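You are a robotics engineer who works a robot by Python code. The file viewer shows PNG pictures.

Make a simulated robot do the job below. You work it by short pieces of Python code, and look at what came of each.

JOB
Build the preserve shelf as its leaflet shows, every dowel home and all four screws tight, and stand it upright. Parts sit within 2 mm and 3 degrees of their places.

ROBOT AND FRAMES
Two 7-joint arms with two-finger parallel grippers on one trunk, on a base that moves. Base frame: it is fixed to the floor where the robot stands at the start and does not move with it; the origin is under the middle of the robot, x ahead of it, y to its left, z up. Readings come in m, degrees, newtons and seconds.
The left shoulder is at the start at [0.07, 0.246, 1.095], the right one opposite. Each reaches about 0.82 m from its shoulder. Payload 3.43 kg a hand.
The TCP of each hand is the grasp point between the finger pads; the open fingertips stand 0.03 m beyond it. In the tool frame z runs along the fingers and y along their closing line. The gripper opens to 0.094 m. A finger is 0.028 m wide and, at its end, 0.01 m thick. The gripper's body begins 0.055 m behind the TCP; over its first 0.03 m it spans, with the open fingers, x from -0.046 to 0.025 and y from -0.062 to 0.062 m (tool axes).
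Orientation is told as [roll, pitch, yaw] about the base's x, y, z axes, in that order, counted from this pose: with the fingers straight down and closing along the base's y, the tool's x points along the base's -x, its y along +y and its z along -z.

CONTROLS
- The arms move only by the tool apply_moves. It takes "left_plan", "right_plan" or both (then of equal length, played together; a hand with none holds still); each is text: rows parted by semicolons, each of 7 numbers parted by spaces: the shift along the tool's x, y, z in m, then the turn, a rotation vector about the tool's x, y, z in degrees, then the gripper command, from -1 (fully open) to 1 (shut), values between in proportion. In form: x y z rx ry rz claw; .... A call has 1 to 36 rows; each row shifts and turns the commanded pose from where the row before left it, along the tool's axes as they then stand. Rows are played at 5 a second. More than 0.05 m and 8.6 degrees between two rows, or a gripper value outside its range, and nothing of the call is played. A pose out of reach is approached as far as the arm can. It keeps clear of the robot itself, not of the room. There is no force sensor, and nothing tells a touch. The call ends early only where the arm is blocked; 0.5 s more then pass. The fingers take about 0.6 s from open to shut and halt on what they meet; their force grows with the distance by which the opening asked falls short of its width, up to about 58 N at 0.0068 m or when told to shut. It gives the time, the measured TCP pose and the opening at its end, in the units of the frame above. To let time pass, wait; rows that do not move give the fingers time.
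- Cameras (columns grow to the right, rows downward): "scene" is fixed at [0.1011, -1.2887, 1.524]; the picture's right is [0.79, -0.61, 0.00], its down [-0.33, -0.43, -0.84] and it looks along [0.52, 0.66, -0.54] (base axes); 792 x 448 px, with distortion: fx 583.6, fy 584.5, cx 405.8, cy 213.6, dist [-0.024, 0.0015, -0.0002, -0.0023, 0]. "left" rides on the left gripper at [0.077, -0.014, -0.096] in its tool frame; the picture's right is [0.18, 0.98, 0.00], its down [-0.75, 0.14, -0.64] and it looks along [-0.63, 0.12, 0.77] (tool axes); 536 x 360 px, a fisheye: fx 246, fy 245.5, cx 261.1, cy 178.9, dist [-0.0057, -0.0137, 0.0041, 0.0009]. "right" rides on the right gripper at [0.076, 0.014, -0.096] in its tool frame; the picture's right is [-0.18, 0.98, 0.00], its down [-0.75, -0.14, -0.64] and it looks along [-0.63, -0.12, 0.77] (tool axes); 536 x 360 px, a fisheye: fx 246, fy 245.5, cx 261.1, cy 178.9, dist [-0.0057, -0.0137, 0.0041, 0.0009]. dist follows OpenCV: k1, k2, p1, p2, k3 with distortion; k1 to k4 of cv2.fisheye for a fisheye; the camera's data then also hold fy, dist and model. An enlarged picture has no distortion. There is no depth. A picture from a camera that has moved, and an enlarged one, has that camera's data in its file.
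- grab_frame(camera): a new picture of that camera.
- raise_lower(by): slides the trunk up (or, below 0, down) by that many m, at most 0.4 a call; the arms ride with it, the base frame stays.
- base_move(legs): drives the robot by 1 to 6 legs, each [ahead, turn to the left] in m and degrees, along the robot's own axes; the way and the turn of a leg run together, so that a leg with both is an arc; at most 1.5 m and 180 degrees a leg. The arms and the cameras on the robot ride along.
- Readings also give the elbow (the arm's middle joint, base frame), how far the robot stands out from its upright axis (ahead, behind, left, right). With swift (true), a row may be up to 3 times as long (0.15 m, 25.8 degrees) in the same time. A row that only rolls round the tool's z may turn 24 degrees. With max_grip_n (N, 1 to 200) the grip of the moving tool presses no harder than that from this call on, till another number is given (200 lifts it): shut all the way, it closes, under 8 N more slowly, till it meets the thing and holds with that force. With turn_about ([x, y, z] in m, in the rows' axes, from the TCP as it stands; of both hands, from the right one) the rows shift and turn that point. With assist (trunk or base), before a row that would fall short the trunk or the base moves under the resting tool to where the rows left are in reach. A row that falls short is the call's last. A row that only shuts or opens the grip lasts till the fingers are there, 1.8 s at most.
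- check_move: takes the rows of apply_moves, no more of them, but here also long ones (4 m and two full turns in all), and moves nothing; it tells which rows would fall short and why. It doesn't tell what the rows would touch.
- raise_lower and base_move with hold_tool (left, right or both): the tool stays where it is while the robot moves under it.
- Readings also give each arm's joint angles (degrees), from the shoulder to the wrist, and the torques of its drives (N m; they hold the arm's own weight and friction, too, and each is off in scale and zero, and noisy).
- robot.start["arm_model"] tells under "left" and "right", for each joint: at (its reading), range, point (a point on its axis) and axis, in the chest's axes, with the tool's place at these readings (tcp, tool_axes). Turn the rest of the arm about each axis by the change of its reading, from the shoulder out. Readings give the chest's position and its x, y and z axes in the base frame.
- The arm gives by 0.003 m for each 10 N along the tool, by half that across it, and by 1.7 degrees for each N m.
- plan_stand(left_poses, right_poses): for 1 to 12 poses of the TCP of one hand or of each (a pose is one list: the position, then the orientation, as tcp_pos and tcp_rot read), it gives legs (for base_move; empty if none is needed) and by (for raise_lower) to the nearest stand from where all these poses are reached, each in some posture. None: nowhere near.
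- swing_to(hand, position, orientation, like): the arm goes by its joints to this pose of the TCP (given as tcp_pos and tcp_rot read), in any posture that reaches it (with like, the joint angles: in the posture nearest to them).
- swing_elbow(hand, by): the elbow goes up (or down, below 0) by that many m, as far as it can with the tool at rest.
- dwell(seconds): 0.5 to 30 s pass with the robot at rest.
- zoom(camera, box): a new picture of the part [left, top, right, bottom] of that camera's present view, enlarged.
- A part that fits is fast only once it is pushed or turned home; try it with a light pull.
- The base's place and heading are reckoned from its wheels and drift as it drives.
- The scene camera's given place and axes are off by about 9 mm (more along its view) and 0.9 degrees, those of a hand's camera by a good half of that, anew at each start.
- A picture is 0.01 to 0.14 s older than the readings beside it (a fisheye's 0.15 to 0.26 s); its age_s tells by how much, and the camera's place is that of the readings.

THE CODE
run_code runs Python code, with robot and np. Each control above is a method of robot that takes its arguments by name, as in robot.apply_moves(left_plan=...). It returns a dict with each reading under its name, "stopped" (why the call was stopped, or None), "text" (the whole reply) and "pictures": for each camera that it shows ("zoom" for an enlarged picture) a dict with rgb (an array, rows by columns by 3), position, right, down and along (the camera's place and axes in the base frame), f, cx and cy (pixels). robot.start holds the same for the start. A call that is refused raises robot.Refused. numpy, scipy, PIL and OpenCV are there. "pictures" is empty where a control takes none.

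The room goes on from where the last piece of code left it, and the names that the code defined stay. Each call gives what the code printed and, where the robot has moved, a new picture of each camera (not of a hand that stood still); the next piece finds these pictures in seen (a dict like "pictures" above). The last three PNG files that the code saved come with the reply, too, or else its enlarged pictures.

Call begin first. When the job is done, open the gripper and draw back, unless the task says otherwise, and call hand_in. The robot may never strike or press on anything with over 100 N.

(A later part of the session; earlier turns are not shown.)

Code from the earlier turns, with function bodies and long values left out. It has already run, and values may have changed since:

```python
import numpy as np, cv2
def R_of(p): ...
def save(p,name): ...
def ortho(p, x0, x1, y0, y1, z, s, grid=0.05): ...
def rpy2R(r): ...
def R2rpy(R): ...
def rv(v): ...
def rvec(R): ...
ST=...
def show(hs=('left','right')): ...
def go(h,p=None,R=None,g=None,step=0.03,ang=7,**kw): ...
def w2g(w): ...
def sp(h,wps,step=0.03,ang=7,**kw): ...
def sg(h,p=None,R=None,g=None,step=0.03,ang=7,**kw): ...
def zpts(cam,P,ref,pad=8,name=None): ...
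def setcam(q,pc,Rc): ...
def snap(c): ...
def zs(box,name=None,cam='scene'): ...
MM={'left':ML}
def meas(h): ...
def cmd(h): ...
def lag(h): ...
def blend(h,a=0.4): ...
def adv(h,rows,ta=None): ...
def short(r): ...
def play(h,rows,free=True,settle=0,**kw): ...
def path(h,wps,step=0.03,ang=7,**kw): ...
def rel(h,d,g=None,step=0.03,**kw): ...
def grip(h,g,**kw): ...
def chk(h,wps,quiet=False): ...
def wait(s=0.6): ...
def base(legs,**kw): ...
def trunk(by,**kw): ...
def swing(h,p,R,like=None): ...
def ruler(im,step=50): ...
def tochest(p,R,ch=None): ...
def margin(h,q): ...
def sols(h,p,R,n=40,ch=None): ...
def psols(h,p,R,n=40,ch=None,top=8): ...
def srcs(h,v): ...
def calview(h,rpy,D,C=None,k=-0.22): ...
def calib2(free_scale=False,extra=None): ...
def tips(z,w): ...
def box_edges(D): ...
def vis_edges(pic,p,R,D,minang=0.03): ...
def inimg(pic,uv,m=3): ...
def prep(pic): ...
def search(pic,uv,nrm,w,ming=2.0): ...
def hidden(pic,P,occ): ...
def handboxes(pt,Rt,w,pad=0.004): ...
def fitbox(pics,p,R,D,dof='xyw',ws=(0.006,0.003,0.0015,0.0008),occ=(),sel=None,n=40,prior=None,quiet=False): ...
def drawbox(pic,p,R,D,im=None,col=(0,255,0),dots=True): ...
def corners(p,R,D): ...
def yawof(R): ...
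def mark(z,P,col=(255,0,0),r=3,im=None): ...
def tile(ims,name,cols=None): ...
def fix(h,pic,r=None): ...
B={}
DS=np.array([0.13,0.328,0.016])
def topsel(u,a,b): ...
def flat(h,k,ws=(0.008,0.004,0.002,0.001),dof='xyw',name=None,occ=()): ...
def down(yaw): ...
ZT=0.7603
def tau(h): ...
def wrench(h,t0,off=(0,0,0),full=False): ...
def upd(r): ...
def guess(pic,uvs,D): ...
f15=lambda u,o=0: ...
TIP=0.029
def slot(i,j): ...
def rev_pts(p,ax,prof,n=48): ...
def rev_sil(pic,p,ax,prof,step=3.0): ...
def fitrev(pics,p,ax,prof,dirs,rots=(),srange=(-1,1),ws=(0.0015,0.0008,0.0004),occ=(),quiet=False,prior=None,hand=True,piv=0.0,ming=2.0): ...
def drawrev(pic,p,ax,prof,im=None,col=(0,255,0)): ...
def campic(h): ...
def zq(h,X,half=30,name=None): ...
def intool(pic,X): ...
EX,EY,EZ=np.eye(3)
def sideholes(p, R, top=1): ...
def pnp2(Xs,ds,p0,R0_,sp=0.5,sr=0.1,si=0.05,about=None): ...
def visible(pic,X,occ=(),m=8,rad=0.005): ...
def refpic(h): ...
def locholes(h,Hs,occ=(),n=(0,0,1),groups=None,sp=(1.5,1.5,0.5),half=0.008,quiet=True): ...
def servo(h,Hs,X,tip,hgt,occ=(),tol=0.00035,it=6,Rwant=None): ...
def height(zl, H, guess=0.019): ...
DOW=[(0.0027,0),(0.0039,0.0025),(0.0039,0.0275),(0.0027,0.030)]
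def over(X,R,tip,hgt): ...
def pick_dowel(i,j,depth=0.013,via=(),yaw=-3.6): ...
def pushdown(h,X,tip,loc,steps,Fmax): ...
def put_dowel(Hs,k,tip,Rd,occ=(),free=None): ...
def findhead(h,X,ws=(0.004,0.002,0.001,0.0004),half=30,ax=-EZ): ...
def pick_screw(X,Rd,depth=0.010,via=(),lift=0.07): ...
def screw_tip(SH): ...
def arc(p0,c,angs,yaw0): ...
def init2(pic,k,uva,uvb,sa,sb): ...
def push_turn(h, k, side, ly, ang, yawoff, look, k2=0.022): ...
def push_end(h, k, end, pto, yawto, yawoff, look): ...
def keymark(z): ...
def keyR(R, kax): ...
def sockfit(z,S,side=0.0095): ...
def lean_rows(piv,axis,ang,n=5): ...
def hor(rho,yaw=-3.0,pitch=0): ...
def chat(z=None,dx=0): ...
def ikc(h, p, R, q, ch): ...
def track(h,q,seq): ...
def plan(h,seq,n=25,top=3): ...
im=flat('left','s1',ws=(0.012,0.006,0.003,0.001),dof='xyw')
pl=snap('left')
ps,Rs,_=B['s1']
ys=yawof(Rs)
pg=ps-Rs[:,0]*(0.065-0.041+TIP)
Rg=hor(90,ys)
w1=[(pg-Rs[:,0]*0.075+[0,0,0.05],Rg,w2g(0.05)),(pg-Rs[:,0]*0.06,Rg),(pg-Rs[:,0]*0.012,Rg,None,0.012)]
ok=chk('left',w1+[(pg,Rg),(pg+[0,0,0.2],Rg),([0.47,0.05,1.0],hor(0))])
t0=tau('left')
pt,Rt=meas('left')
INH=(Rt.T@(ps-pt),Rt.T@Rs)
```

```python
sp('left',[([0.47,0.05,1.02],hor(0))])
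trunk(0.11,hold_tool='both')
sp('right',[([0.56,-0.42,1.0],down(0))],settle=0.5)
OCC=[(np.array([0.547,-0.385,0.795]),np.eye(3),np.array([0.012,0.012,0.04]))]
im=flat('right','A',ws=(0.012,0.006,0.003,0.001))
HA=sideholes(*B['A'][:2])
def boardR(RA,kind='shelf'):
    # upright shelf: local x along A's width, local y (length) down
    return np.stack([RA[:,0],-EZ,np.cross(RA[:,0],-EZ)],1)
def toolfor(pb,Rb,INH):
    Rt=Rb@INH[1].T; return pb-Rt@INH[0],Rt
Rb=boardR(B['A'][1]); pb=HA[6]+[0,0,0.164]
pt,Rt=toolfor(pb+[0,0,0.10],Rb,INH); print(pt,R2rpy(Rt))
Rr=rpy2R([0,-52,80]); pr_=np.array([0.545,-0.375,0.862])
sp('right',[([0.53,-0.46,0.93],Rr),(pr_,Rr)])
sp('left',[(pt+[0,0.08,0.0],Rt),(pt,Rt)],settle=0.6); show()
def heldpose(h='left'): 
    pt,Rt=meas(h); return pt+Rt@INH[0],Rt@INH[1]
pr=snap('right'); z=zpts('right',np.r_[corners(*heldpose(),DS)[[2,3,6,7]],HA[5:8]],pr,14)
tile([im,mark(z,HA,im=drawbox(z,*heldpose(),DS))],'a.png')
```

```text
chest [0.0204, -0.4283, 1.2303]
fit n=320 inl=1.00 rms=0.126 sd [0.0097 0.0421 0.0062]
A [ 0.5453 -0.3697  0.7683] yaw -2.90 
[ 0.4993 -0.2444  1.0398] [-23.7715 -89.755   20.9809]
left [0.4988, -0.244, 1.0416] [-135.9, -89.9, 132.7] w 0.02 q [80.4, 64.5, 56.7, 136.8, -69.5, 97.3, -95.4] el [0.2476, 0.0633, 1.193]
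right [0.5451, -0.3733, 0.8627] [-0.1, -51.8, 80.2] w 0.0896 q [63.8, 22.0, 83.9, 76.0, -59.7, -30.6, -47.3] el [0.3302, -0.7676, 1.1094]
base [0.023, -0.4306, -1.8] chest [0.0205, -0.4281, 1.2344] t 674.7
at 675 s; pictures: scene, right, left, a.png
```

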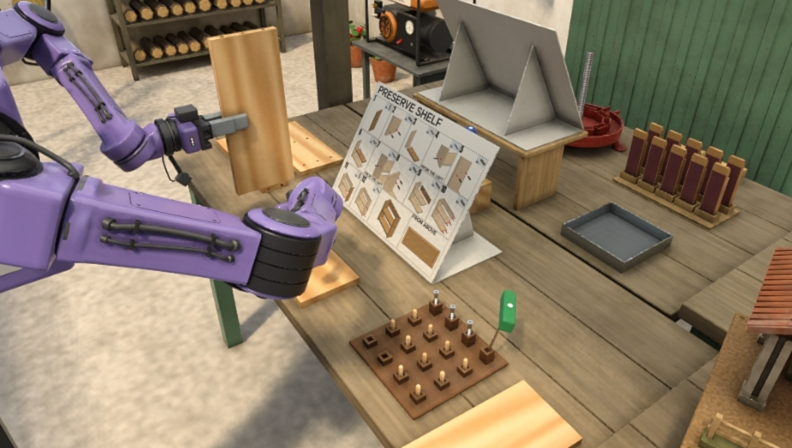

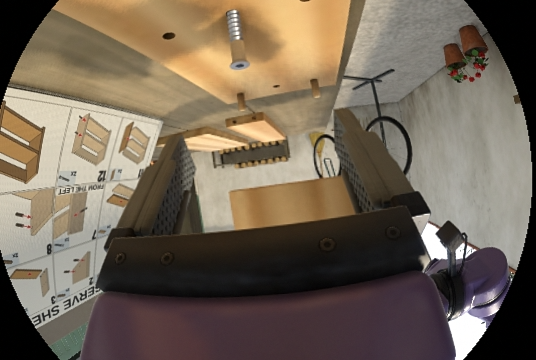

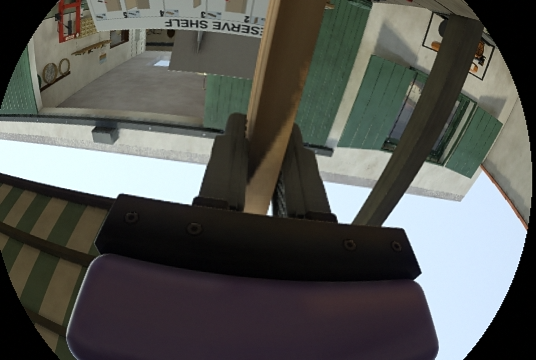

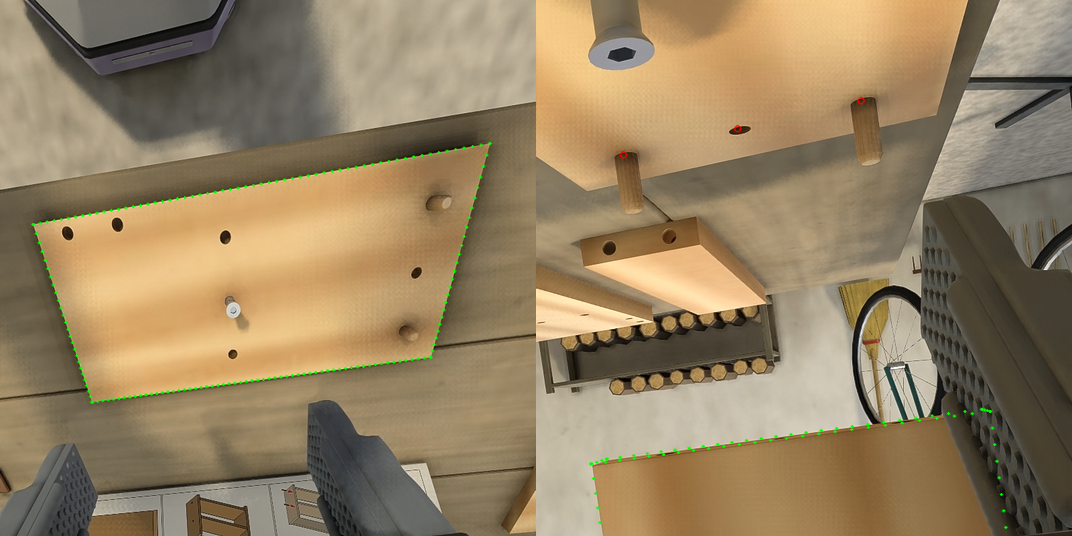

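```python
lib20='''
def heldpose(h='left'):
    pt,Rt=meas(h); return pt+Rt@INH[0],Rt@INH[1]
def boardR(RA): return np.stack([RA[:,0],-EZ,np.cross(RA[:,0],-EZ)],1)
def toolfor(pb,Rb,INH):
    Rt=Rb@INH[1].T; return pb-Rt@INH[0],Rt
def repose(z,h,pr):
    pt,Rt=pr; M=MM[h]; z['tp']=pt; z['tR']=Rt; return setcam(z,pt+Rt@M[1,:3],Rt@rv(M[1,3:]))
def movecam(z,Q,c,t):
    z['tp']=c+t+Q@(z['tp']-c); z['tR']=Q@z['tR']; return setcam(z,c+t+Q@(z['position']-c),Q@R_of(z))
'''
open('lib20.py','w').write(lib20); exec(lib20)
pt,Rt=toolfor(pb+[0,0,0.024],Rb,INH)
sp('left',[(pt,Rt)],step=0.015,settle=0.5)
sp('right',[([0.535,-0.385,0.865],rpy2R([0,-48,87]))],settle=0.6)
def jointview(h,Hfree,keyp,occ,pad=14):
    pr=locholes(h,Hfree,occ,quiet=False,sp=(1.5,1.5,0.7))
    z=zpts(h,keyp,refpic(h),pad)
    return repose(z,h,pr) if pr else z
keyp=lambda: np.r_[corners(*heldpose(),DS)[[2,3,6,7]]+[0,0,0.03],HA[5:8],corners(*heldpose(),DS)[[2,3,6,7]]]
v1=jointview('right',HA[[2,4,6]],keyp(),OCC)
sp('right',[([0.47,-0.42,0.90],rpy2R([0,-45,60])),([0.44,-0.345,0.85],rpy2R([0,-45,42]))],settle=0.6)
v2=jointview('right',HA[[0,1,2,4,6]],keyp(),OCC)
hp=heldpose(); fp=fitbox([v1,v2],*hp,DS,dof='xyzuvw',ws=(0.003,0.0015,0.0007),prior=[3,3,3,.5,.5,.5])
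print('vs in-hand',(fp[0]-hp[0])*1000,rvec(fp[1]@hp[1].T))
end=fp[0]+fp[1]@[0,0.164,0]; print('end - hole',(end-HA[6])*1000,'rot',rvec(fp[1]@Rb.T))
ims=[]
for v in (v1,v2):
    im=drawbox(v,*fp)
    for k in (5,7): im=drawrev(v,HA[k]+[0,0,0.019],-EZ,[(0.0027,0),(0.0039,0.0025),(0.0039,0.019)],im,(255,0,0))
    ims.append(im)
tile(ims,'a.png')
```

```text
holes 3 of 3 corr [-0.2888 -0.2474 -0.4564 -0.0523 -0.0376  0.0766] maxres 0.01
holes 2 of 2 corr [ 0.173   0.1287 -0.4143 -0.0734  0.0352  0.0275] maxres 0.01
fit n=204 inl=1.00 rms=0.065 sd [0.0293 0.0926 0.0098 0.0394 0.0126 0.0127]
vs in-hand [ 0.1517  1.2207 -0.7781] [-0.2261 -0.019   0.0704]
end - hole [ 1.4181  0.0379 25.2124] rot [-0.1951  0.0093 -0.2203]
at 681 s; pictures: scene, right, left, a.png
```

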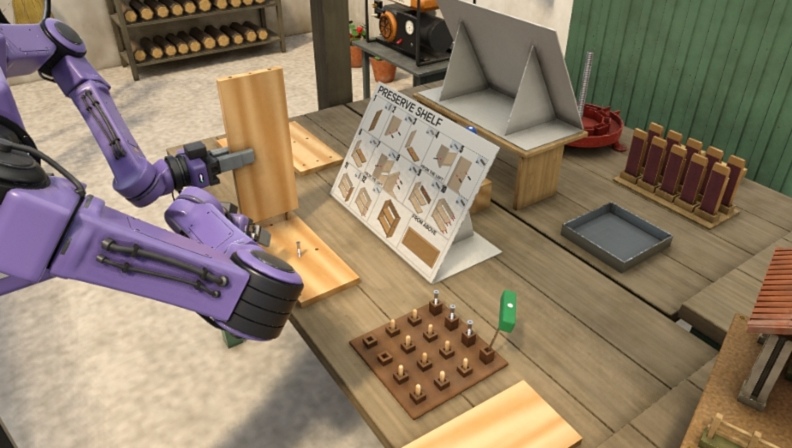

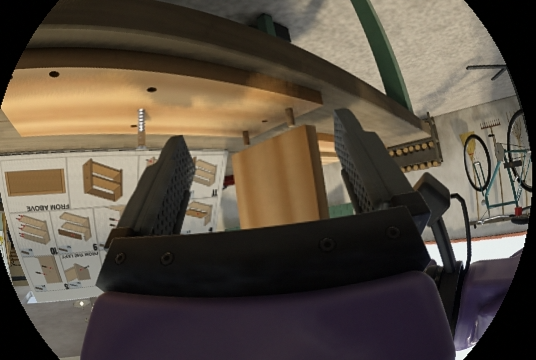

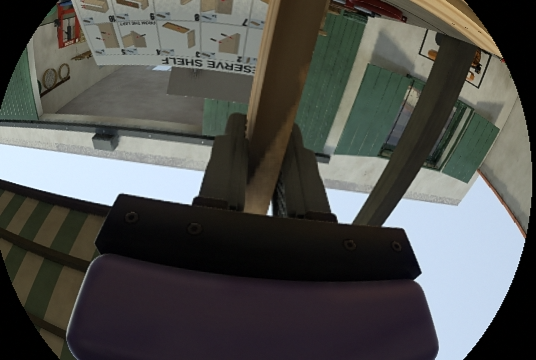

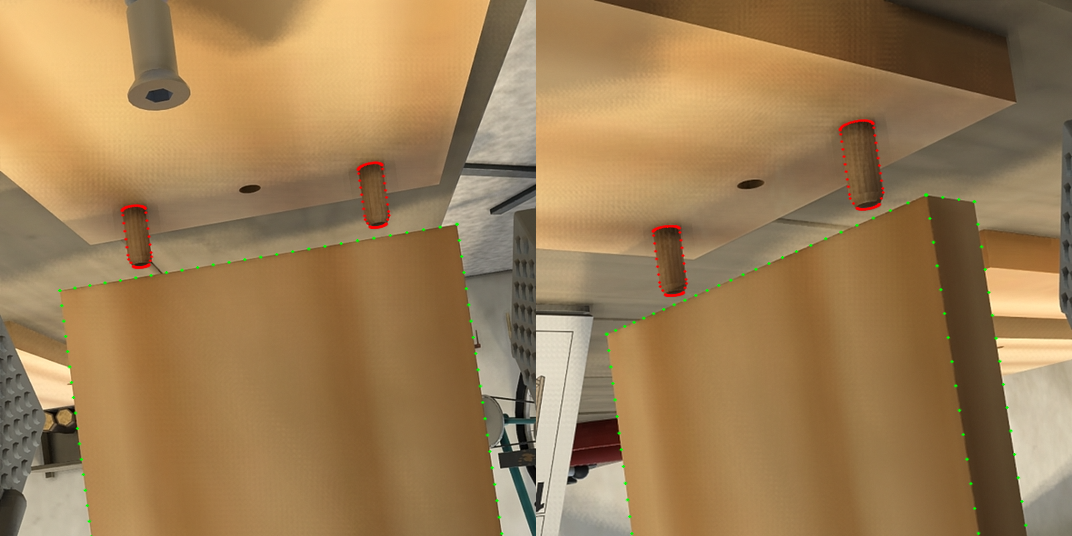

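```python
INH=(meas('left')[1].T@(fp[0]-meas('left')[0]),meas('left')[1].T@fp[1])
VP=(v2['tp'],v2['tR']); KP=keyp()-[0,0,0.008]
def boardnow(D=DS,ws=(0.003,0.0015,0.0007),h='right',hh='left'):
    z=repose(zpts(h,KP,refpic(h),14),h,VP); hp=heldpose(hh)
    f=fitbox([z],*hp,D,dof='xyzuvw',ws=ws,prior=[3,3,3,.3,.3,.3],quiet=True); ST.z=z; ST.f=f; return f
def enderr(f,H,Rb): return (f[0]+f[1]@[0,0.164,0]-H),rvec(f[1]@Rb.T)
def align(H,Rb,hgt,D=DS,it=5,tol=0.0005,hh='left',h='right'):
    for k in range(it):
        f=boardnow(D,h=h,hh=hh); e,r=enderr(f,H+[0,0,hgt],Rb); print('  err',np.round(e*1000,2),np.round(r,2))
        if np.linalg.norm(e[:2])<tol and abs(e[2])<0.001 and np.abs(r).max()<0.25: break
        if k==it-1: break
        g=1 if k==0 else 0.7; Q=rv(-r*g); c=f[0]+f[1]@[0,0.164,0]; p,R=cmd(hh)
        go(hh,c-e*g+Q@(p-c),Q@R,step=0.005,settle=0.6,free=False)
    return e
e=align(HA[6],Rb,0.021)
def seat(H,Rb,steps,Fmax,D=DS,hh='left',h='right',t0=None):
    t0=tau(hh) if t0 is None else t0; c0=cmd(hh)[0]
    for d in steps:
        rel(hh,[0,0,-d],step=0.002,free=False,settle=0.5); f=boardnow(D,h=h,hh=hh); e,r=enderr(f,H,Rb); F=wrench(hh,t0,INH[0])
        print('  cmd %.1f'%((cmd(hh)[0]-c0)[2]*1000),'end',np.round(e*1000,2),np.round(r,2),'F',np.round(F,1),'lag',np.round(lag(hh),1))
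        if F[2]>Fmax or ST.bad: break
    return t0
if np.linalg.norm(e[:2])<0.0008: T0=seat(HA[6],Rb,[0.003,0.002,0.002,0.003],10)
save(drawbox(ST.z,*ST.f),'a.png')
```

```text
err [2.53 1.05 3.89] [-0.14 -0.09 -0.54]
  err [ 0.1  -0.19 -0.18] [ 0.03 -0.11 -0.07]
  cmd -3.0 end [ 0.15 -0.53 18.56] [ 0.02 -0.1  -0.08] F [-0.5  0.2  0.2] lag [-0.5  1.5 -1.9  0.   0.1  0.2]
  cmd -5.0 end [ 0.55 -0.75 18.34] [ 0.08 -0.17 -0.1 ] F [-0.2 -0.1  4.8] lag [-0.1  0.8 -3.6  0.   0.3  0.1]
  cmd -7.0 end [ 1.18 -0.45 18.  ] [ 0.3  -0.36 -0.07] F [-1.1  0.7  9.1] lag [-0.1  1.  -4.6 -0.2  0.5  0.3]
  cmd -10.0 end [ 2.51 -0.06 17.92] [ 0.61 -0.75 -0.01] F [-1.9  0.9 16.7] lag [ 0.4  1.5 -8.4 -0.4  0.9  0.2]
at 687 s; pictures: scene, left, a.png
```

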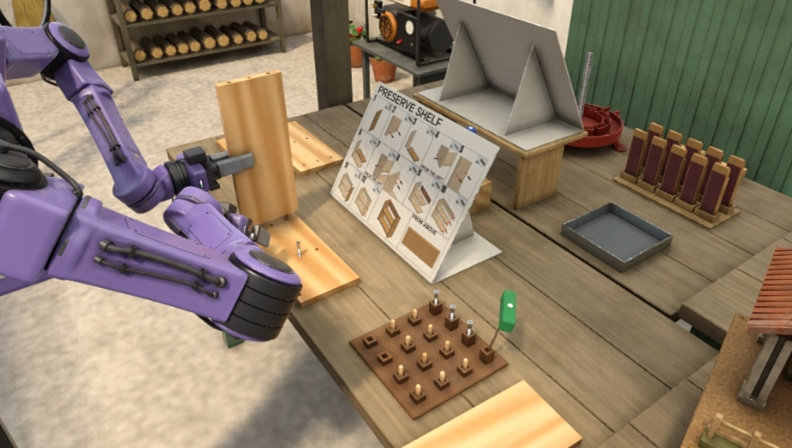

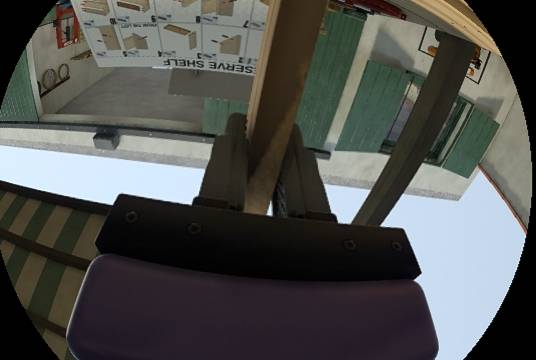

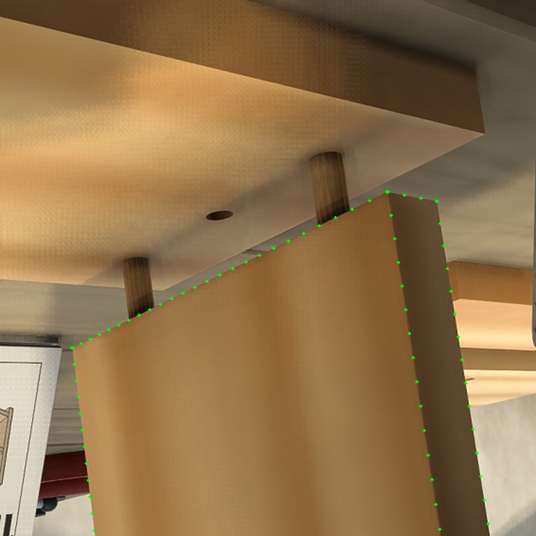

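```python
rel('left',[0,0,0.011],step=0.004,free=False,settle=0.6)
v2=jointview('right',HA[[0,1,2,4,6]],keyp(),OCC); f1=boardnow(); print('one view',enderr(f1,HA[6],Rb))
hp=heldpose(); f1=fitbox([v2],*hp,DS,dof='xyzuvw',ws=(0.003,0.0015,0.0007),prior=[3,3,3,.3,.3,.3]); print('one view',enderr(f1,HA[6],Rb))
sp('right',[([0.47,-0.42,0.90],rpy2R([0,-45,60])),([0.535,-0.385,0.865],rpy2R([0,-48,87]))],settle=0.6)
v1=jointview('right',HA[[2,4,6]],keyp(),OCC)
f1=fitbox([v1],*hp,DS,dof='xyzuvw',ws=(0.003,0.0015,0.0007),prior=[3,3,3,.3,.3,.3]); print('one view',enderr(f1,HA[6],Rb))
fp=fitbox([v1,v2],*hp,DS,dof='xyzuvw',ws=(0.003,0.0015,0.0007),prior=[3,3,3,.5,.5,.5]); print('two',enderr(fp,HA[6],Rb))
f3=fitbox([v1,v2],*fp,dof='xyzuvwLH',ws=(0.0015,0.0007)); print(f3[2])
for k in (5,7):
    p_,ax=fitrev([v1,v2],HA[k]+[0,0,0.019],-EZ,DOW,[EX,EY],srange=(0.003,0.016)); print(k,(p_-HA[k])*1000)
tile([drawbox(v,*fp) for v in (v1,v2)],'a.png')
```

```text
holes 2 of 2 corr [ 0.0517  0.2414 -0.6477 -0.0749  0.0428  0.0224] maxres 0.01
one view (array([-0.0002, -0.0005,  0.0224]), array([ 0.1403, -0.0531,  0.1002]))
fit n=124 inl=0.98 rms=0.049 sd [0.0903 0.0982 0.0425 0.031  0.0188 0.032 ]
one view (array([-0.0001, -0.0009,  0.0226]), array([ 0.0867,  0.0058, -0.0048]))
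holes 3 of 3 corr [-0.1513  0.4286  0.0986  0.0032  0.0247  0.1233] maxres 0.01
fit n=83 inl=1.00 rms=0.045 sd [0.0407 0.1384 0.0173 0.0639 0.0166 0.0557]
one view (array([-0.0013, -0.0017,  0.0226]), array([0.0799, 0.0277, 0.2633]))
fit n=201 inl=0.96 rms=0.121 sd [0.0855 0.1697 0.0403 0.0742 0.0391 0.0228]
two (array([-0.0013, -0.0018,  0.0228]), array([0.1128, 0.034 , 0.3175]))
fit n=195 inl=0.95 rms=0.110 sd [0.0804 0.15   0.0385 0.0649 0.0359 0.0278 0.0454 0.0511]
[0.1299 0.328  0.0158]
rev n=61 inl=1.00 rms=0.055 moved [-0.0601 -0.052 ]
5 [-0.0601 -0.052  19.    ]
rev n=54 inl=1.00 rms=0.020 moved [ 0.0087 -0.1293]
7 [ 0.0087 -0.1293 19.    ]
at 691 s; pictures: scene, right, left, a.png
```

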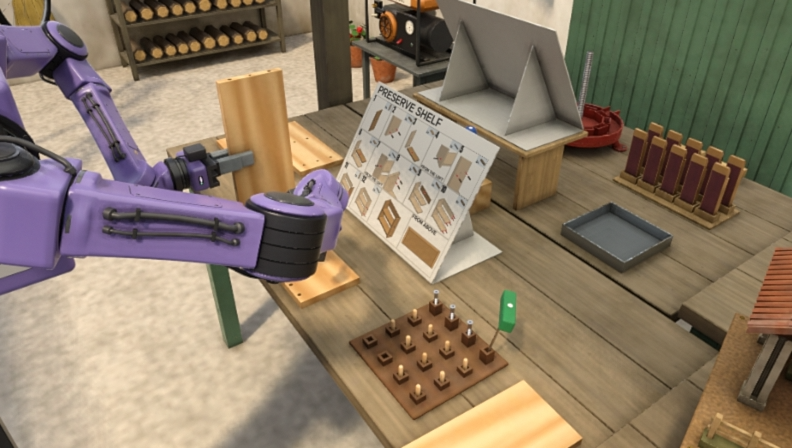

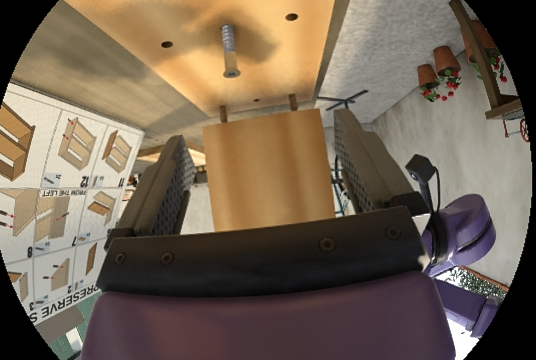

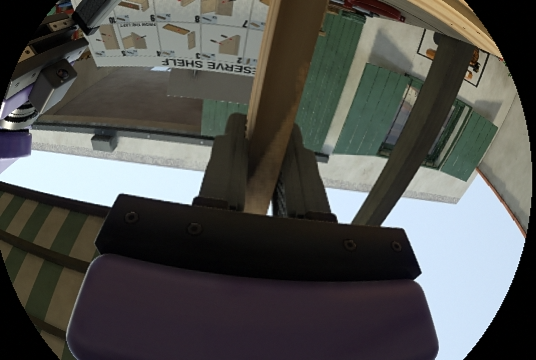

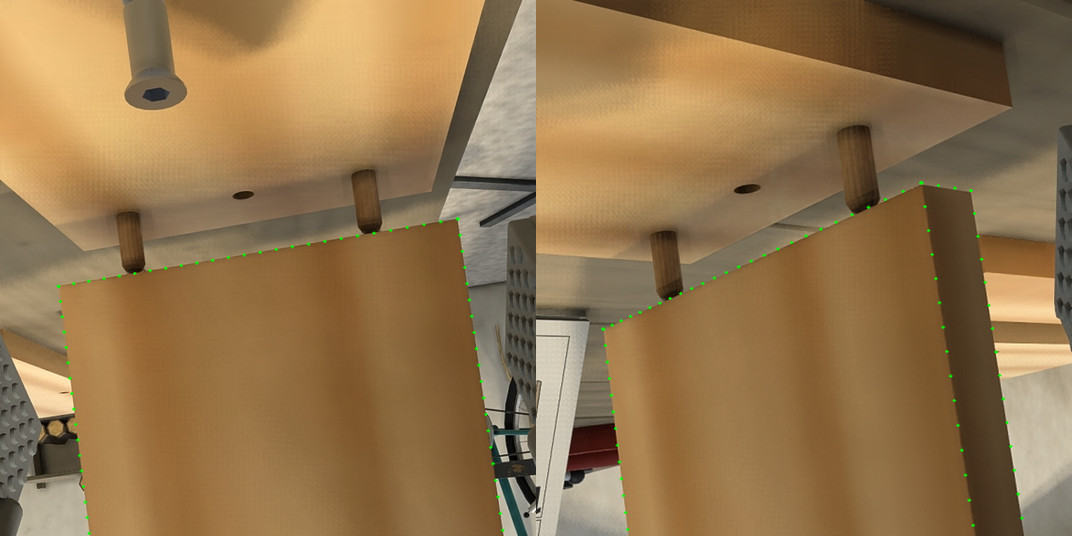

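```python
INH=(meas('left')[1].T@(fp[0]-meas('left')[0]),meas('left')[1].T@fp[1])
VP=(v1['tp'],v1['tR']); KP=keyp()-[0,0,0.008]
e=align(HA[6],Rb,0.021,it=6,tol=0.0004)
if np.linalg.norm(e[:2])<0.0008: T0=seat(HA[6],Rb,[0.003,0.002,0.002,0.002],7)
save(drawbox(ST.z,*ST.f),'a.png')
```

```text
err [-1.31 -1.59  1.62] [0.22 0.02 0.27]
  err [0.04 0.93 0.56] [0.17 0.02 0.23]
  err [0.55 0.12 0.4 ] [-0.15 -0.04  0.2 ]
  err [ 0.27 -0.57 -0.79] [-0.11 -0.03  0.23]
  err [0.36 0.69 0.13] [-0.04 -0.06 -0.33]
  err [ 0.09 -0.06 -0.12] [-0.06 -0.04 -0.29]
  cmd -3.0 end [ 0.08 -0.52 17.33] [-0.03 -0.02 -0.3 ] F [ 0.2 -0.5 -0.3] lag [-1.3  1.2 -0.6  0.1  0.2  0.2]
  cmd -5.0 end [ 0.05  0.53 15.92] [ 0.16 -0.22 -0.28] F [1.2 0.4 2.4] lag [-0.6  1.1 -0.9 -0.1  0.5  0.2]
  cmd -7.0 end [ 0.21  0.5  15.5 ] [-0.04 -0.43 -0.19] F [ 1.5 -0.6  5.1] lag [ 0.5 -0.2 -2.4  0.2  0.7  0.1]
  cmd -9.0 end [ 0.72  0.69 14.41] [ 0.04 -0.5  -0.16] F [ 0.2 -0.2  8.1] lag [ 0.9  0.6 -3.8  0.   0.7  0.1]
at 701 s; pictures: scene, left, a.png
```

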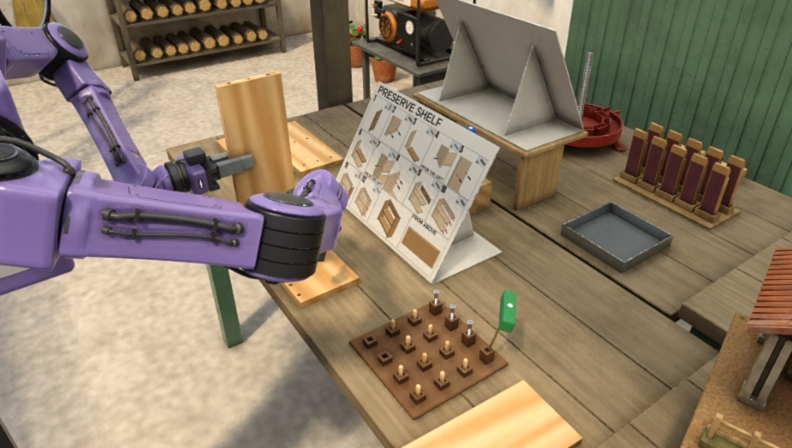

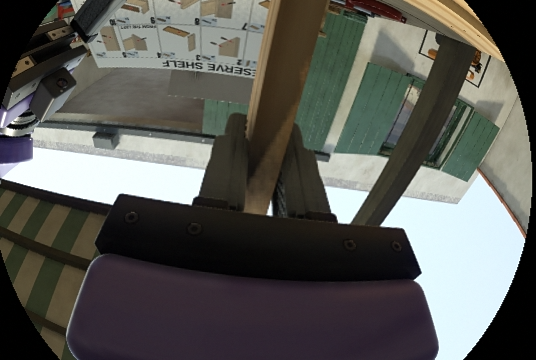

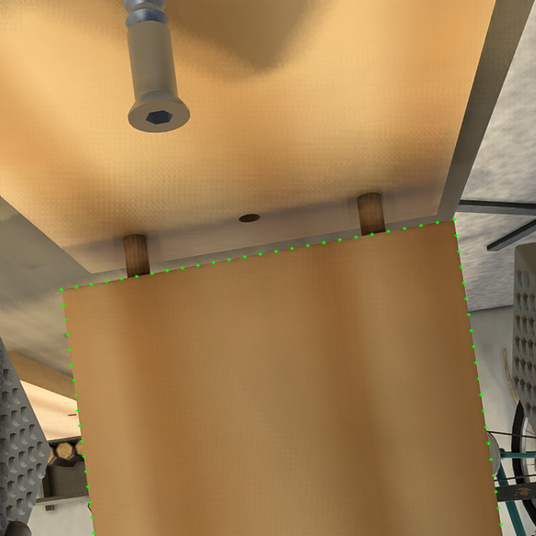

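```python
def seat2(H,Rb,steps,Fmax,t0,D=DS,hh='left',h='right',stop=0.0003):
    for d in steps:
        r=rvec(ST.f[1]@Rb.T); p,R=cmd(hh); Q=rv(-np.array([r[0],r[1],0])*0.9); c=p+R@INH[0]
        go(hh,c+Q@(p-c)-[0,0,d],Q@R,step=0.002,free=False,settle=0.5); f=boardnow(D,h=h,hh=hh); e,r=enderr(f,H,Rb); F=wrench(hh,t0,INH[0])
        print('  end',np.round(e*1000,2),np.round(r,2),'F',np.round(F,1),'lag',np.round(lag(hh),1))
        if F[2]>Fmax or ST.bad or e[2]<stop: break
seat2(HA[6],Rb,[0.003]*7,22,T0)
save(drawbox(ST.z,*ST.f),'a.png')
```

```text
end [ 1.03  0.8  13.21] [ 0.21 -0.42 -0.18] F [ 0.2  0.4 12.4] lag [ 0.7  0.7 -6.  -0.1  1.1  0.2]
  end [ 1.42  0.53 11.89] [ 0.19 -0.38 -0.1 ] F [-0.3  1.5 16.8] lag [ 0.7  0.4 -6.5 -0.4  1.4  0.1]
  end [ 1.67  0.59 10.6 ] [ 0.26 -0.29 -0.33] F [-1.9  2.7 20. ] lag [-0.5  1.  -9.  -0.6  1.8  0.2]
  end [2.11 0.64 9.21] [ 0.17 -0.27 -0.17] F [-1.8  3.3 24.5] lag [  0.5   0.5 -10.   -0.6   1.9   0.2]
at 706 s; pictures: scene, left, a.png
```

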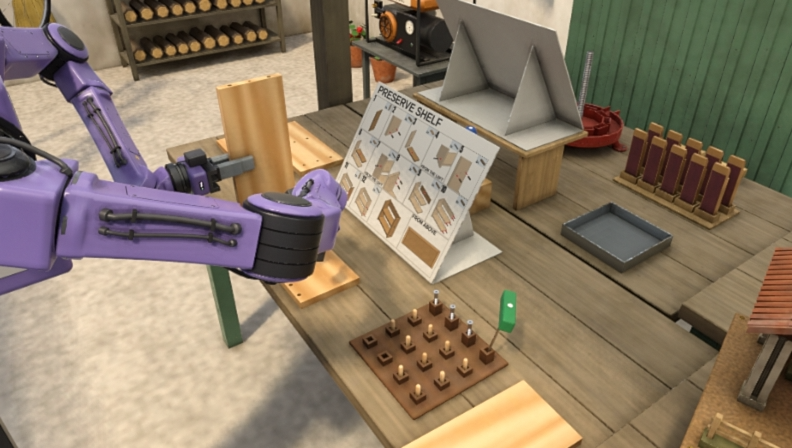

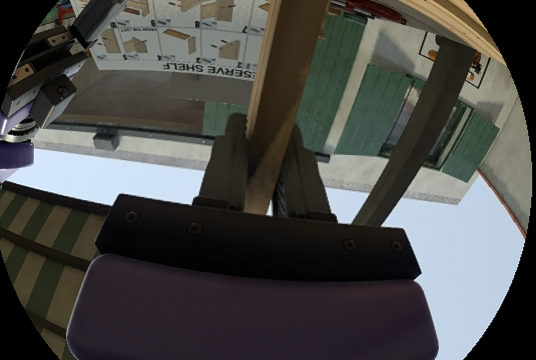

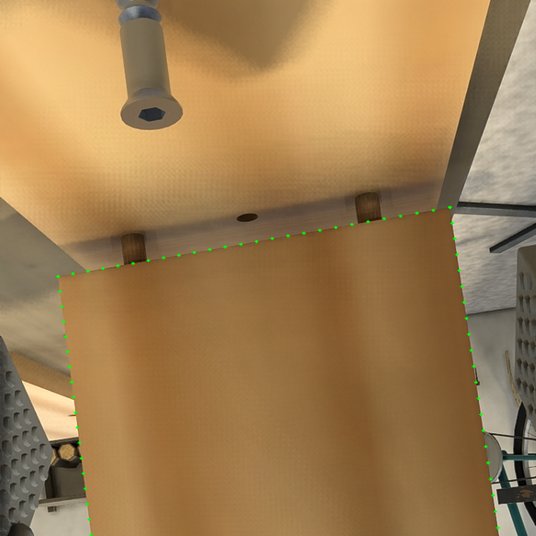

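```python
def unload(h,frac=1.0):
    p,R=meas(h); c,Rc=cmd(h); go(h,c+(p-c)*frac,rv(rvec(R@Rc.T)*frac)@Rc,step=0.004,free=False,settle=0.5); print('unloaded',np.round(lag(h),1))
unload('left')
grip('left',w2g(0.05),settle=0.5)
p,R=cmd('left'); sp('left',[(p-R[:,2]*0.06,None,None,0.015),(p-R[:,2]*0.07+[0,0.14,0.05],None)],settle=0.5)
z=repose(zpts('right',KP,refpic('right'),14),'right',VP); f=fitbox([z],*ST.f,dof='xyzuvw',ws=(0.003,0.0015,0.0007),prior=[3,3,3,.5,.5,.5]); print(enderr(f,HA[6],Rb))
top=f[0]-f[1]@[0,0.164,0]; print('top',top); show(['left'])
psols('left',top+[0,0,TIP+0.01],down(-3),30,top=4)
chk('left',[([0.45,0.0,1.15],down(-3)),(top+[0,0,0.07],down(-3)),(top+[0,0,0.0],None)])
```

```text
unloaded [ 0.3  0.6  0.2 -0.1  0.   0. ]
fit n=95 inl=0.97 rms=0.039 sd [0.0361 0.1255 0.0173 0.0552 0.0147 0.0535]
(array([ 0.0003, -0.    ,  0.0105]), array([ 0.093 , -0.346 , -0.1341]))
top [ 0.5498 -0.2484  1.1148]
left [0.427, -0.1034, 1.0022] [-178.2, -89.9, 175.2] w 0.0502 q [81.5, 100.0, 40.9, 137.1, -92.7, 70.9, -66.5] el [0.0749, 0.1053, 1.2171]
base [0.023, -0.4305, -1.8] chest [0.0205, -0.4293, 1.2343] t 712.2
[138  34  44  94 -25 -91  65] marg 32 elbow [0.25 0.39 0.17]
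[153   8  14  94   5 -72  35] marg 17 elbow [0.23 0.28 0.24]
[  83   42  117   94  -34 -148  109] marg 16 elbow [ 0.3   0.42 -0.02]
[155  -9   0  94  29 -72  18] marg 14 elbow [0.22 0.2  0.25]
left hand would fall short: row 2, 3, 4, 5, 6, 7, 8, 9, 10, 11, 12, 13, 14, 15, 16, 17, 18 (row 2: joint 4 at its end (1 is at the shoulder); short by 0.014 m and 7.0 degrees; another posture of the arm reaches the last pose; with assist the robot looks for a place from which the rows are in reach)
at 712 s; pictures: scene, left, 1220_zoom.png
```

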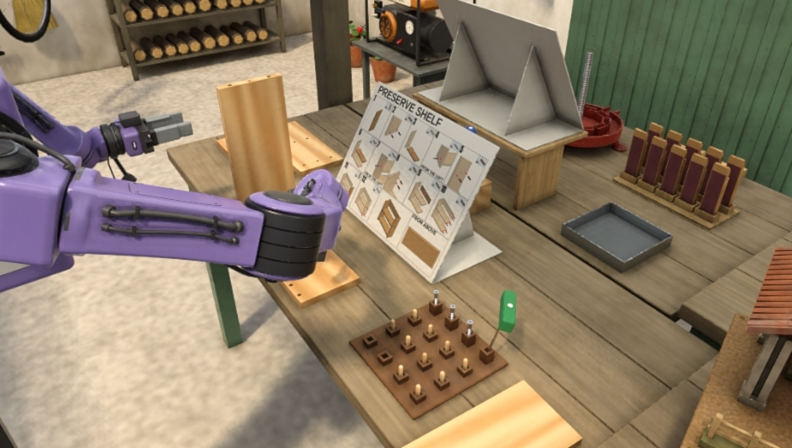

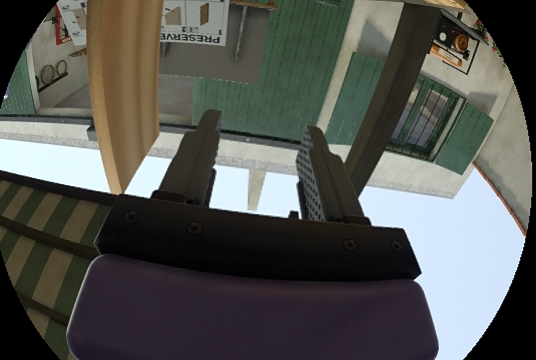

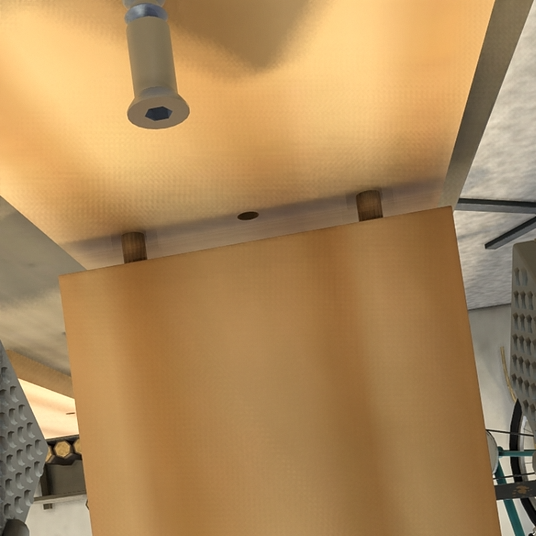

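```python
sp('left',[([0.50,0.05,1.0],None),([0.50,0.14,1.02],None)])
swing('left',[0.50,0.10,1.12],down(-3),like=[138,60,50,94,-25,-110,65])
sp('left',[([0.53,-0.08,1.2],None,1),(top+[0,0,TIP+0.05],None),(top+[0,0,TIP+0.004],None,None,0.015)],settle=0.6); show(['left'])
zq('left',top,60,'a.png')
```

```text
left [0.5487, -0.251, 1.147] [-0.1, 0.0, -3.0] w 0.0001 q [120.9, 42.6, 66.5, 95.1, -34.8, -105.0, 79.1] el [0.3073, -0.0181, 1.3458]
base [0.023, -0.4305, -1.8] chest [0.0208, -0.43, 1.2352] t 723.6
at 724 s; pictures: scene, left, a.png
```

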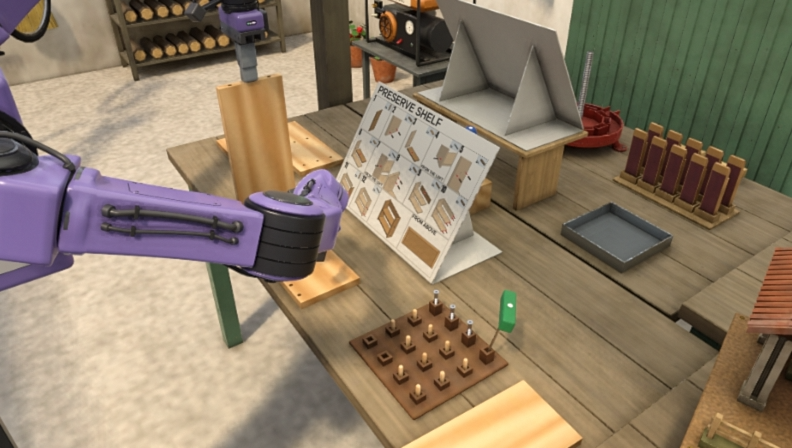

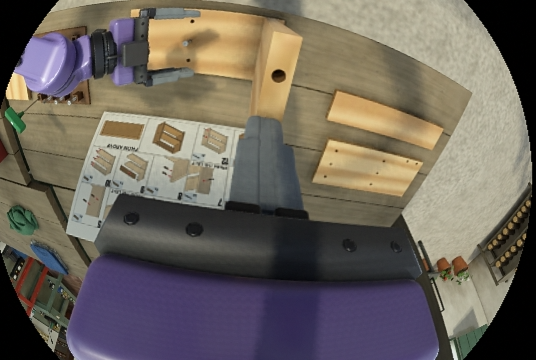

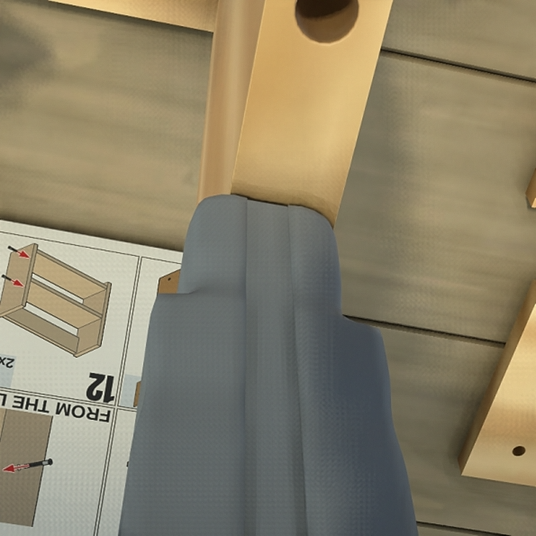

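```python
rel('left',[0,0.0025,0],settle=0.5)
def gapnow(H,Rb,Hfree,D=DS,h='right',occ=None):
    pr=locholes(h,Hfree,OCC if occ is None else occ,sp=(2.5,2.5,1.5)); z=zpts(h,KP,refpic(h),14)
    if pr: repose(z,h,pr)
    ST.f=fitbox([z],*ST.f,dof='xyzuvw',ws=(0.004,0.002,0.0007),prior=[3,3,3,.5,.5,.5],quiet=True); ST.z=z; return enderr(ST.f,H,Rb)
ST.f=f
def press(hh,steps,Fmax,meter,t0=None,stop=None):
    t0=tau(hh) if t0 is None else t0; ST.t0=t0
    for d in steps:
        rel(hh,[0,0,-d],step=0.002,free=False,settle=0.5); F=wrench(hh,t0,(0,0,TIP)); m=meter()
        print('  F',np.round(F,1),'lag',np.round(lag(hh),1),m)
        if F[2]>Fmax or ST.bad or (stop and stop()): break
def meter():
    e,r=gapnow(HA[6],Rb,HA[[2,4,6]]); ST.gap=e[2]; return 'end %s rot %s'%(np.round(e*1000,2),np.round(r,2))
press('left',[0.006,0.006,0.005,0.004,0.004,0.004,0.003,0.003,0.003],55,meter,stop=lambda:ST.gap<0.0002)
save(drawbox(ST.z,*ST.f),'a.png')
```

```text
F [-0.2 -0.4  5.5] lag [-1.  -0.1 -3.5  0.1  0.2 -0. ] end [-0.    0.38 11.09] rot [ 0.03 -0.36 -0.08]
  F [ 2.2  0.4 16. ] lag [  0.3   0.4 -10.1   0.    0.5  -0.1] end [ 0.1   0.65 10.86] rot [ 0.06 -0.42 -0.08]
  F [ 0.4  1.1 25. ] lag [  0.4   0.4 -14.6   0.1   0.6  -0.1] end [ 0.09  0.52 10.66] rot [ 0.1  -0.38 -0.11]
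  F [ 2.6  0.9 29.8] lag [ -0.8   0.4 -17.1   0.1   0.6  -0.1] end [0.1  0.59 9.21] rot [ 0.08 -0.46 -0.05]
  F [ 2.7  1.2 35.8] lag [  0.7   0.  -19.3   0.1   0.7  -0.1] end [-0.02  0.29  8.46] rot [ 0.13 -0.47 -0.07]
  F [ 2.1  2.5 41.4] lag [  0.5   2.  -22.    0.1   0.7  -0.1] end [0.1  0.59 7.26] rot [ 0.21 -0.45 -0.11]
  F [ 2.8  2.1 44.7] lag [  1.    1.5 -23.7   0.1   0.8  -0.1] end [0.09 0.32 6.78] rot [ 0.2  -0.52  0.26]
STOPPED: stopped in row 2 (left hand): the arm was blocked; the commanded pose is now the measured one | ["left joints allow a turn about the tool's z of: [290.0, -160.0]", 'stopped in row 2 (left hand): the arm was blocked; the commanded pose is now the measured one']
SHORT/STOP: ['stopped in row 2 (left hand): the arm was blocked; the commanded pose is now the measured one']
  F [ 1.3 -0.9  4.7] lag [-0.6 -0.1 -0.1  0.1  0.1 -0. ] end [0.1  0.47 5.25] rot [ 0.09 -0.19 -0.01]
at 735 s; pictures: scene, left, a.png
```

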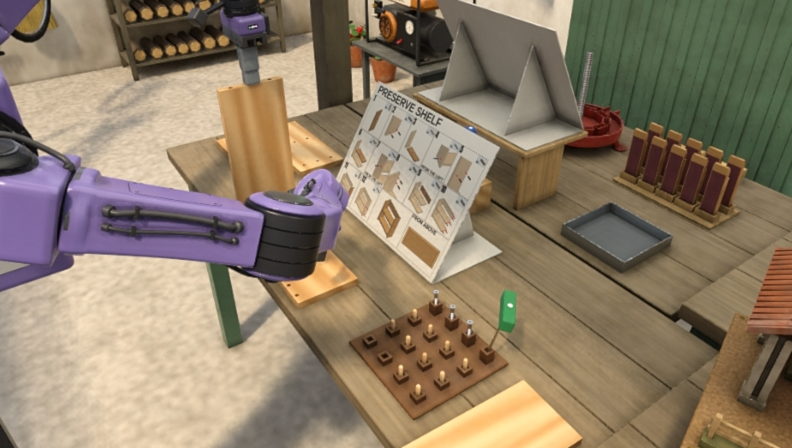

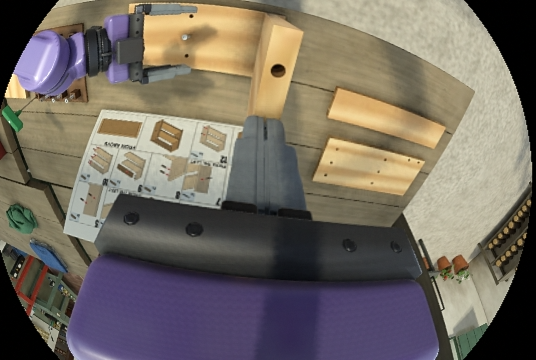

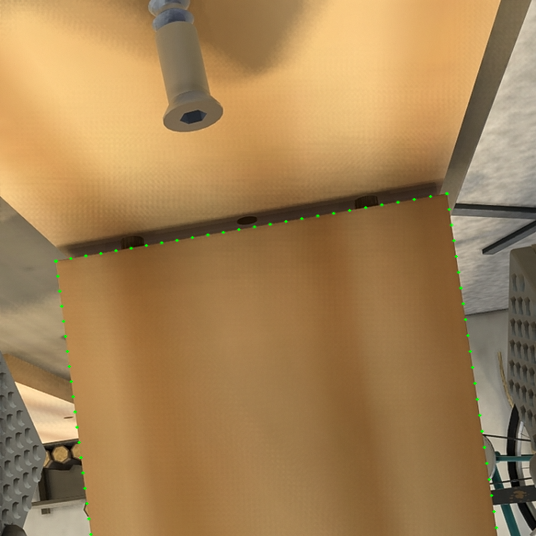

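```python
ux=B['A'][1][:,0]
def press_at(hh,P,Rd,steps,Fmax,meter,stop=None):
    p,R=cmd(hh); path(hh,[(np.r_[p[:2],max(p[2],P[2]+TIP+0.006)],None),(np.array(P)+[0,0,TIP+0.006],Rd)],step=0.012,settle=0.5)
    press(hh,steps,Fmax,meter,stop=stop)
    if not ST.bad: unload(hh)
for sx in (0.052,-0.052):
    top=ST.f[0]-ST.f[1]@[0,0.164,0]; top[:2]=HA[6][:2]
    print('at',sx); press_at('left',top+ux*sx,down(-3),[0.016,0.006,0.005],42,meter)
save(drawbox(ST.z,*ST.f),'a.png')
```

```text
at 0.052
  F [ 1.3  1.6 24.4] lag [  1.2   0.5 -11.6   0.2   0.4  -0.1] end [0.09 0.35 5.26] rot [ 0.09 -0.13 -0.05]
  F [ 2.9  2.2 34.7] lag [  0.4   0.8 -17.9   0.2   0.6  -0. ] end [0.11 0.43 5.13] rot [ 0.17 -0.1   0.  ]
  F [ 2.9  1.6 42.8] lag [  1.4   0.6 -22.9   0.2   0.7  -0.1] end [0.16 0.51 4.99] rot [ 0.14 -0.   -0.  ]
unloaded [ 0.1 -1.5  0.5  0.  -0.3  0. ]
at -0.052
  F [-2.6  2.1 24.9] lag [  0.4   0.1 -10.5   0.    0.3  -0.1] end [0.08 0.35 4.94] rot [ 0.16 -0.15 -0.02]
  F [-0.9  2.1 32.2] lag [  2.7   0.4 -16.5   0.    0.3  -0. ] end [0.09 0.42 4.69] rot [ 0.17 -0.41 -0.06]
  F [-1.3  2.1 41.8] lag [  3.   -0.2 -21.1   0.    0.5  -0.1] end [0.11 0.37 4.61] rot [ 0.17 -0.54 -0.09]
unloaded [-0.  -1.6  0.1  0.  -0.1 -0. ]
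at 755 s; pictures: scene, left, a.png
```

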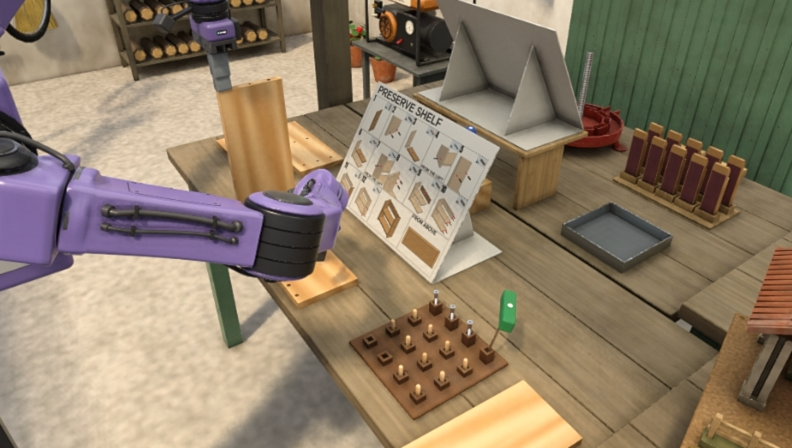

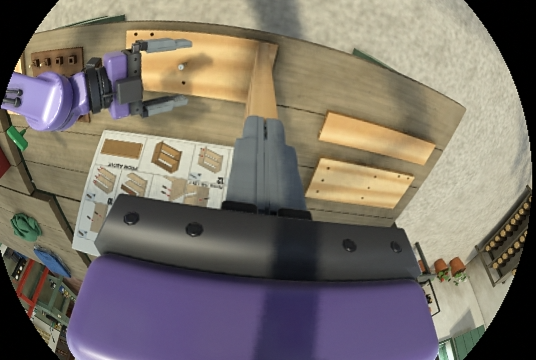

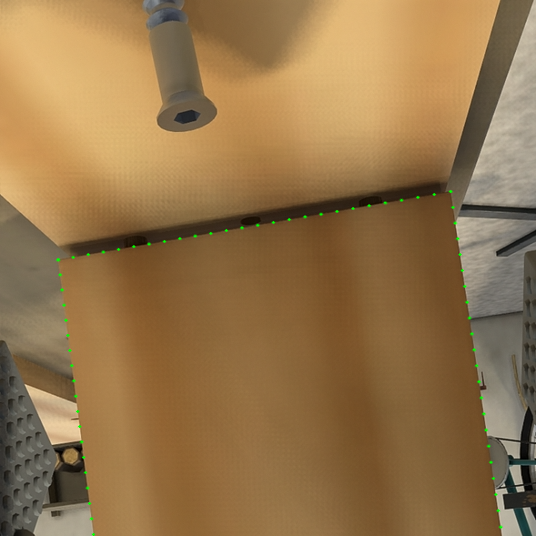

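```python
def wiggle(hh,u,amp,n,sink):
    p,R=cmd(hh); w=[]
    for k in range(n):
        for j,s in enumerate((1,-1)):
            q=p+u*amp*s-[0,0,sink*(k+0.5*(j+1))]; w+=[(q,None,None,amp*0.7),(q,None)]
    w.append((p-[0,0,sink*n],None,None,amp*0.7))
    path(hh,w,free=False,settle=0.5)
top=ST.f[0]-ST.f[1]@[0,0.164,0]; top[:2]=HA[6][:2]
p,R=cmd('left'); path('left',[(p+[0,0,0.006],None),(top+[0,0,TIP+0.006],down(-3))],step=0.012,settle=0.5)
press('left',[0.016,0.008],42,meter); T0=ST.t0
for k in range(3):
    wiggle('left',ux,0.004,2,0.0005); print(np.round(wrench('left',T0,(0,0,TIP)),1),np.round(lag('left'),1),meter())
    if ST.bad: break
```

```text
F [ 1.2  1.8 20.1] lag [  1.    0.6 -10.5  -0.    0.3   0. ] end [0.18 0.62 4.48] rot [ 0.13 -0.41 -0.07]
  F [ 3.7  2.8 36.6] lag [  0.2   1.2 -17.7  -0.1   0.6   0.1] end [0.1  0.5  4.51] rot [ 0.23 -0.47 -0.1 ]
[ 4.1  1.8 36.2] [  1.5   1.2 -18.    0.    0.5   0. ] end [1.6  0.41 3.74] rot [ 0.21 -0.88 -0.68]
[ 1.7  1.4 36.5] [  2.    2.  -18.3   0.1   0.5  -0. ] end [1.64 0.65 2.78] rot [ 0.19 -0.82 -0.68]
[ 3.4 -0.  35.8] [  1.4   2.  -19.8   0.2   0.6   0. ] end [1.61 0.6  2.15] rot [ 0.06 -0.87 -0.72]
at 774 s; pictures: scene, left, 1357_zoom.png, 1358_zoom.png, 1359_zoom.png
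```

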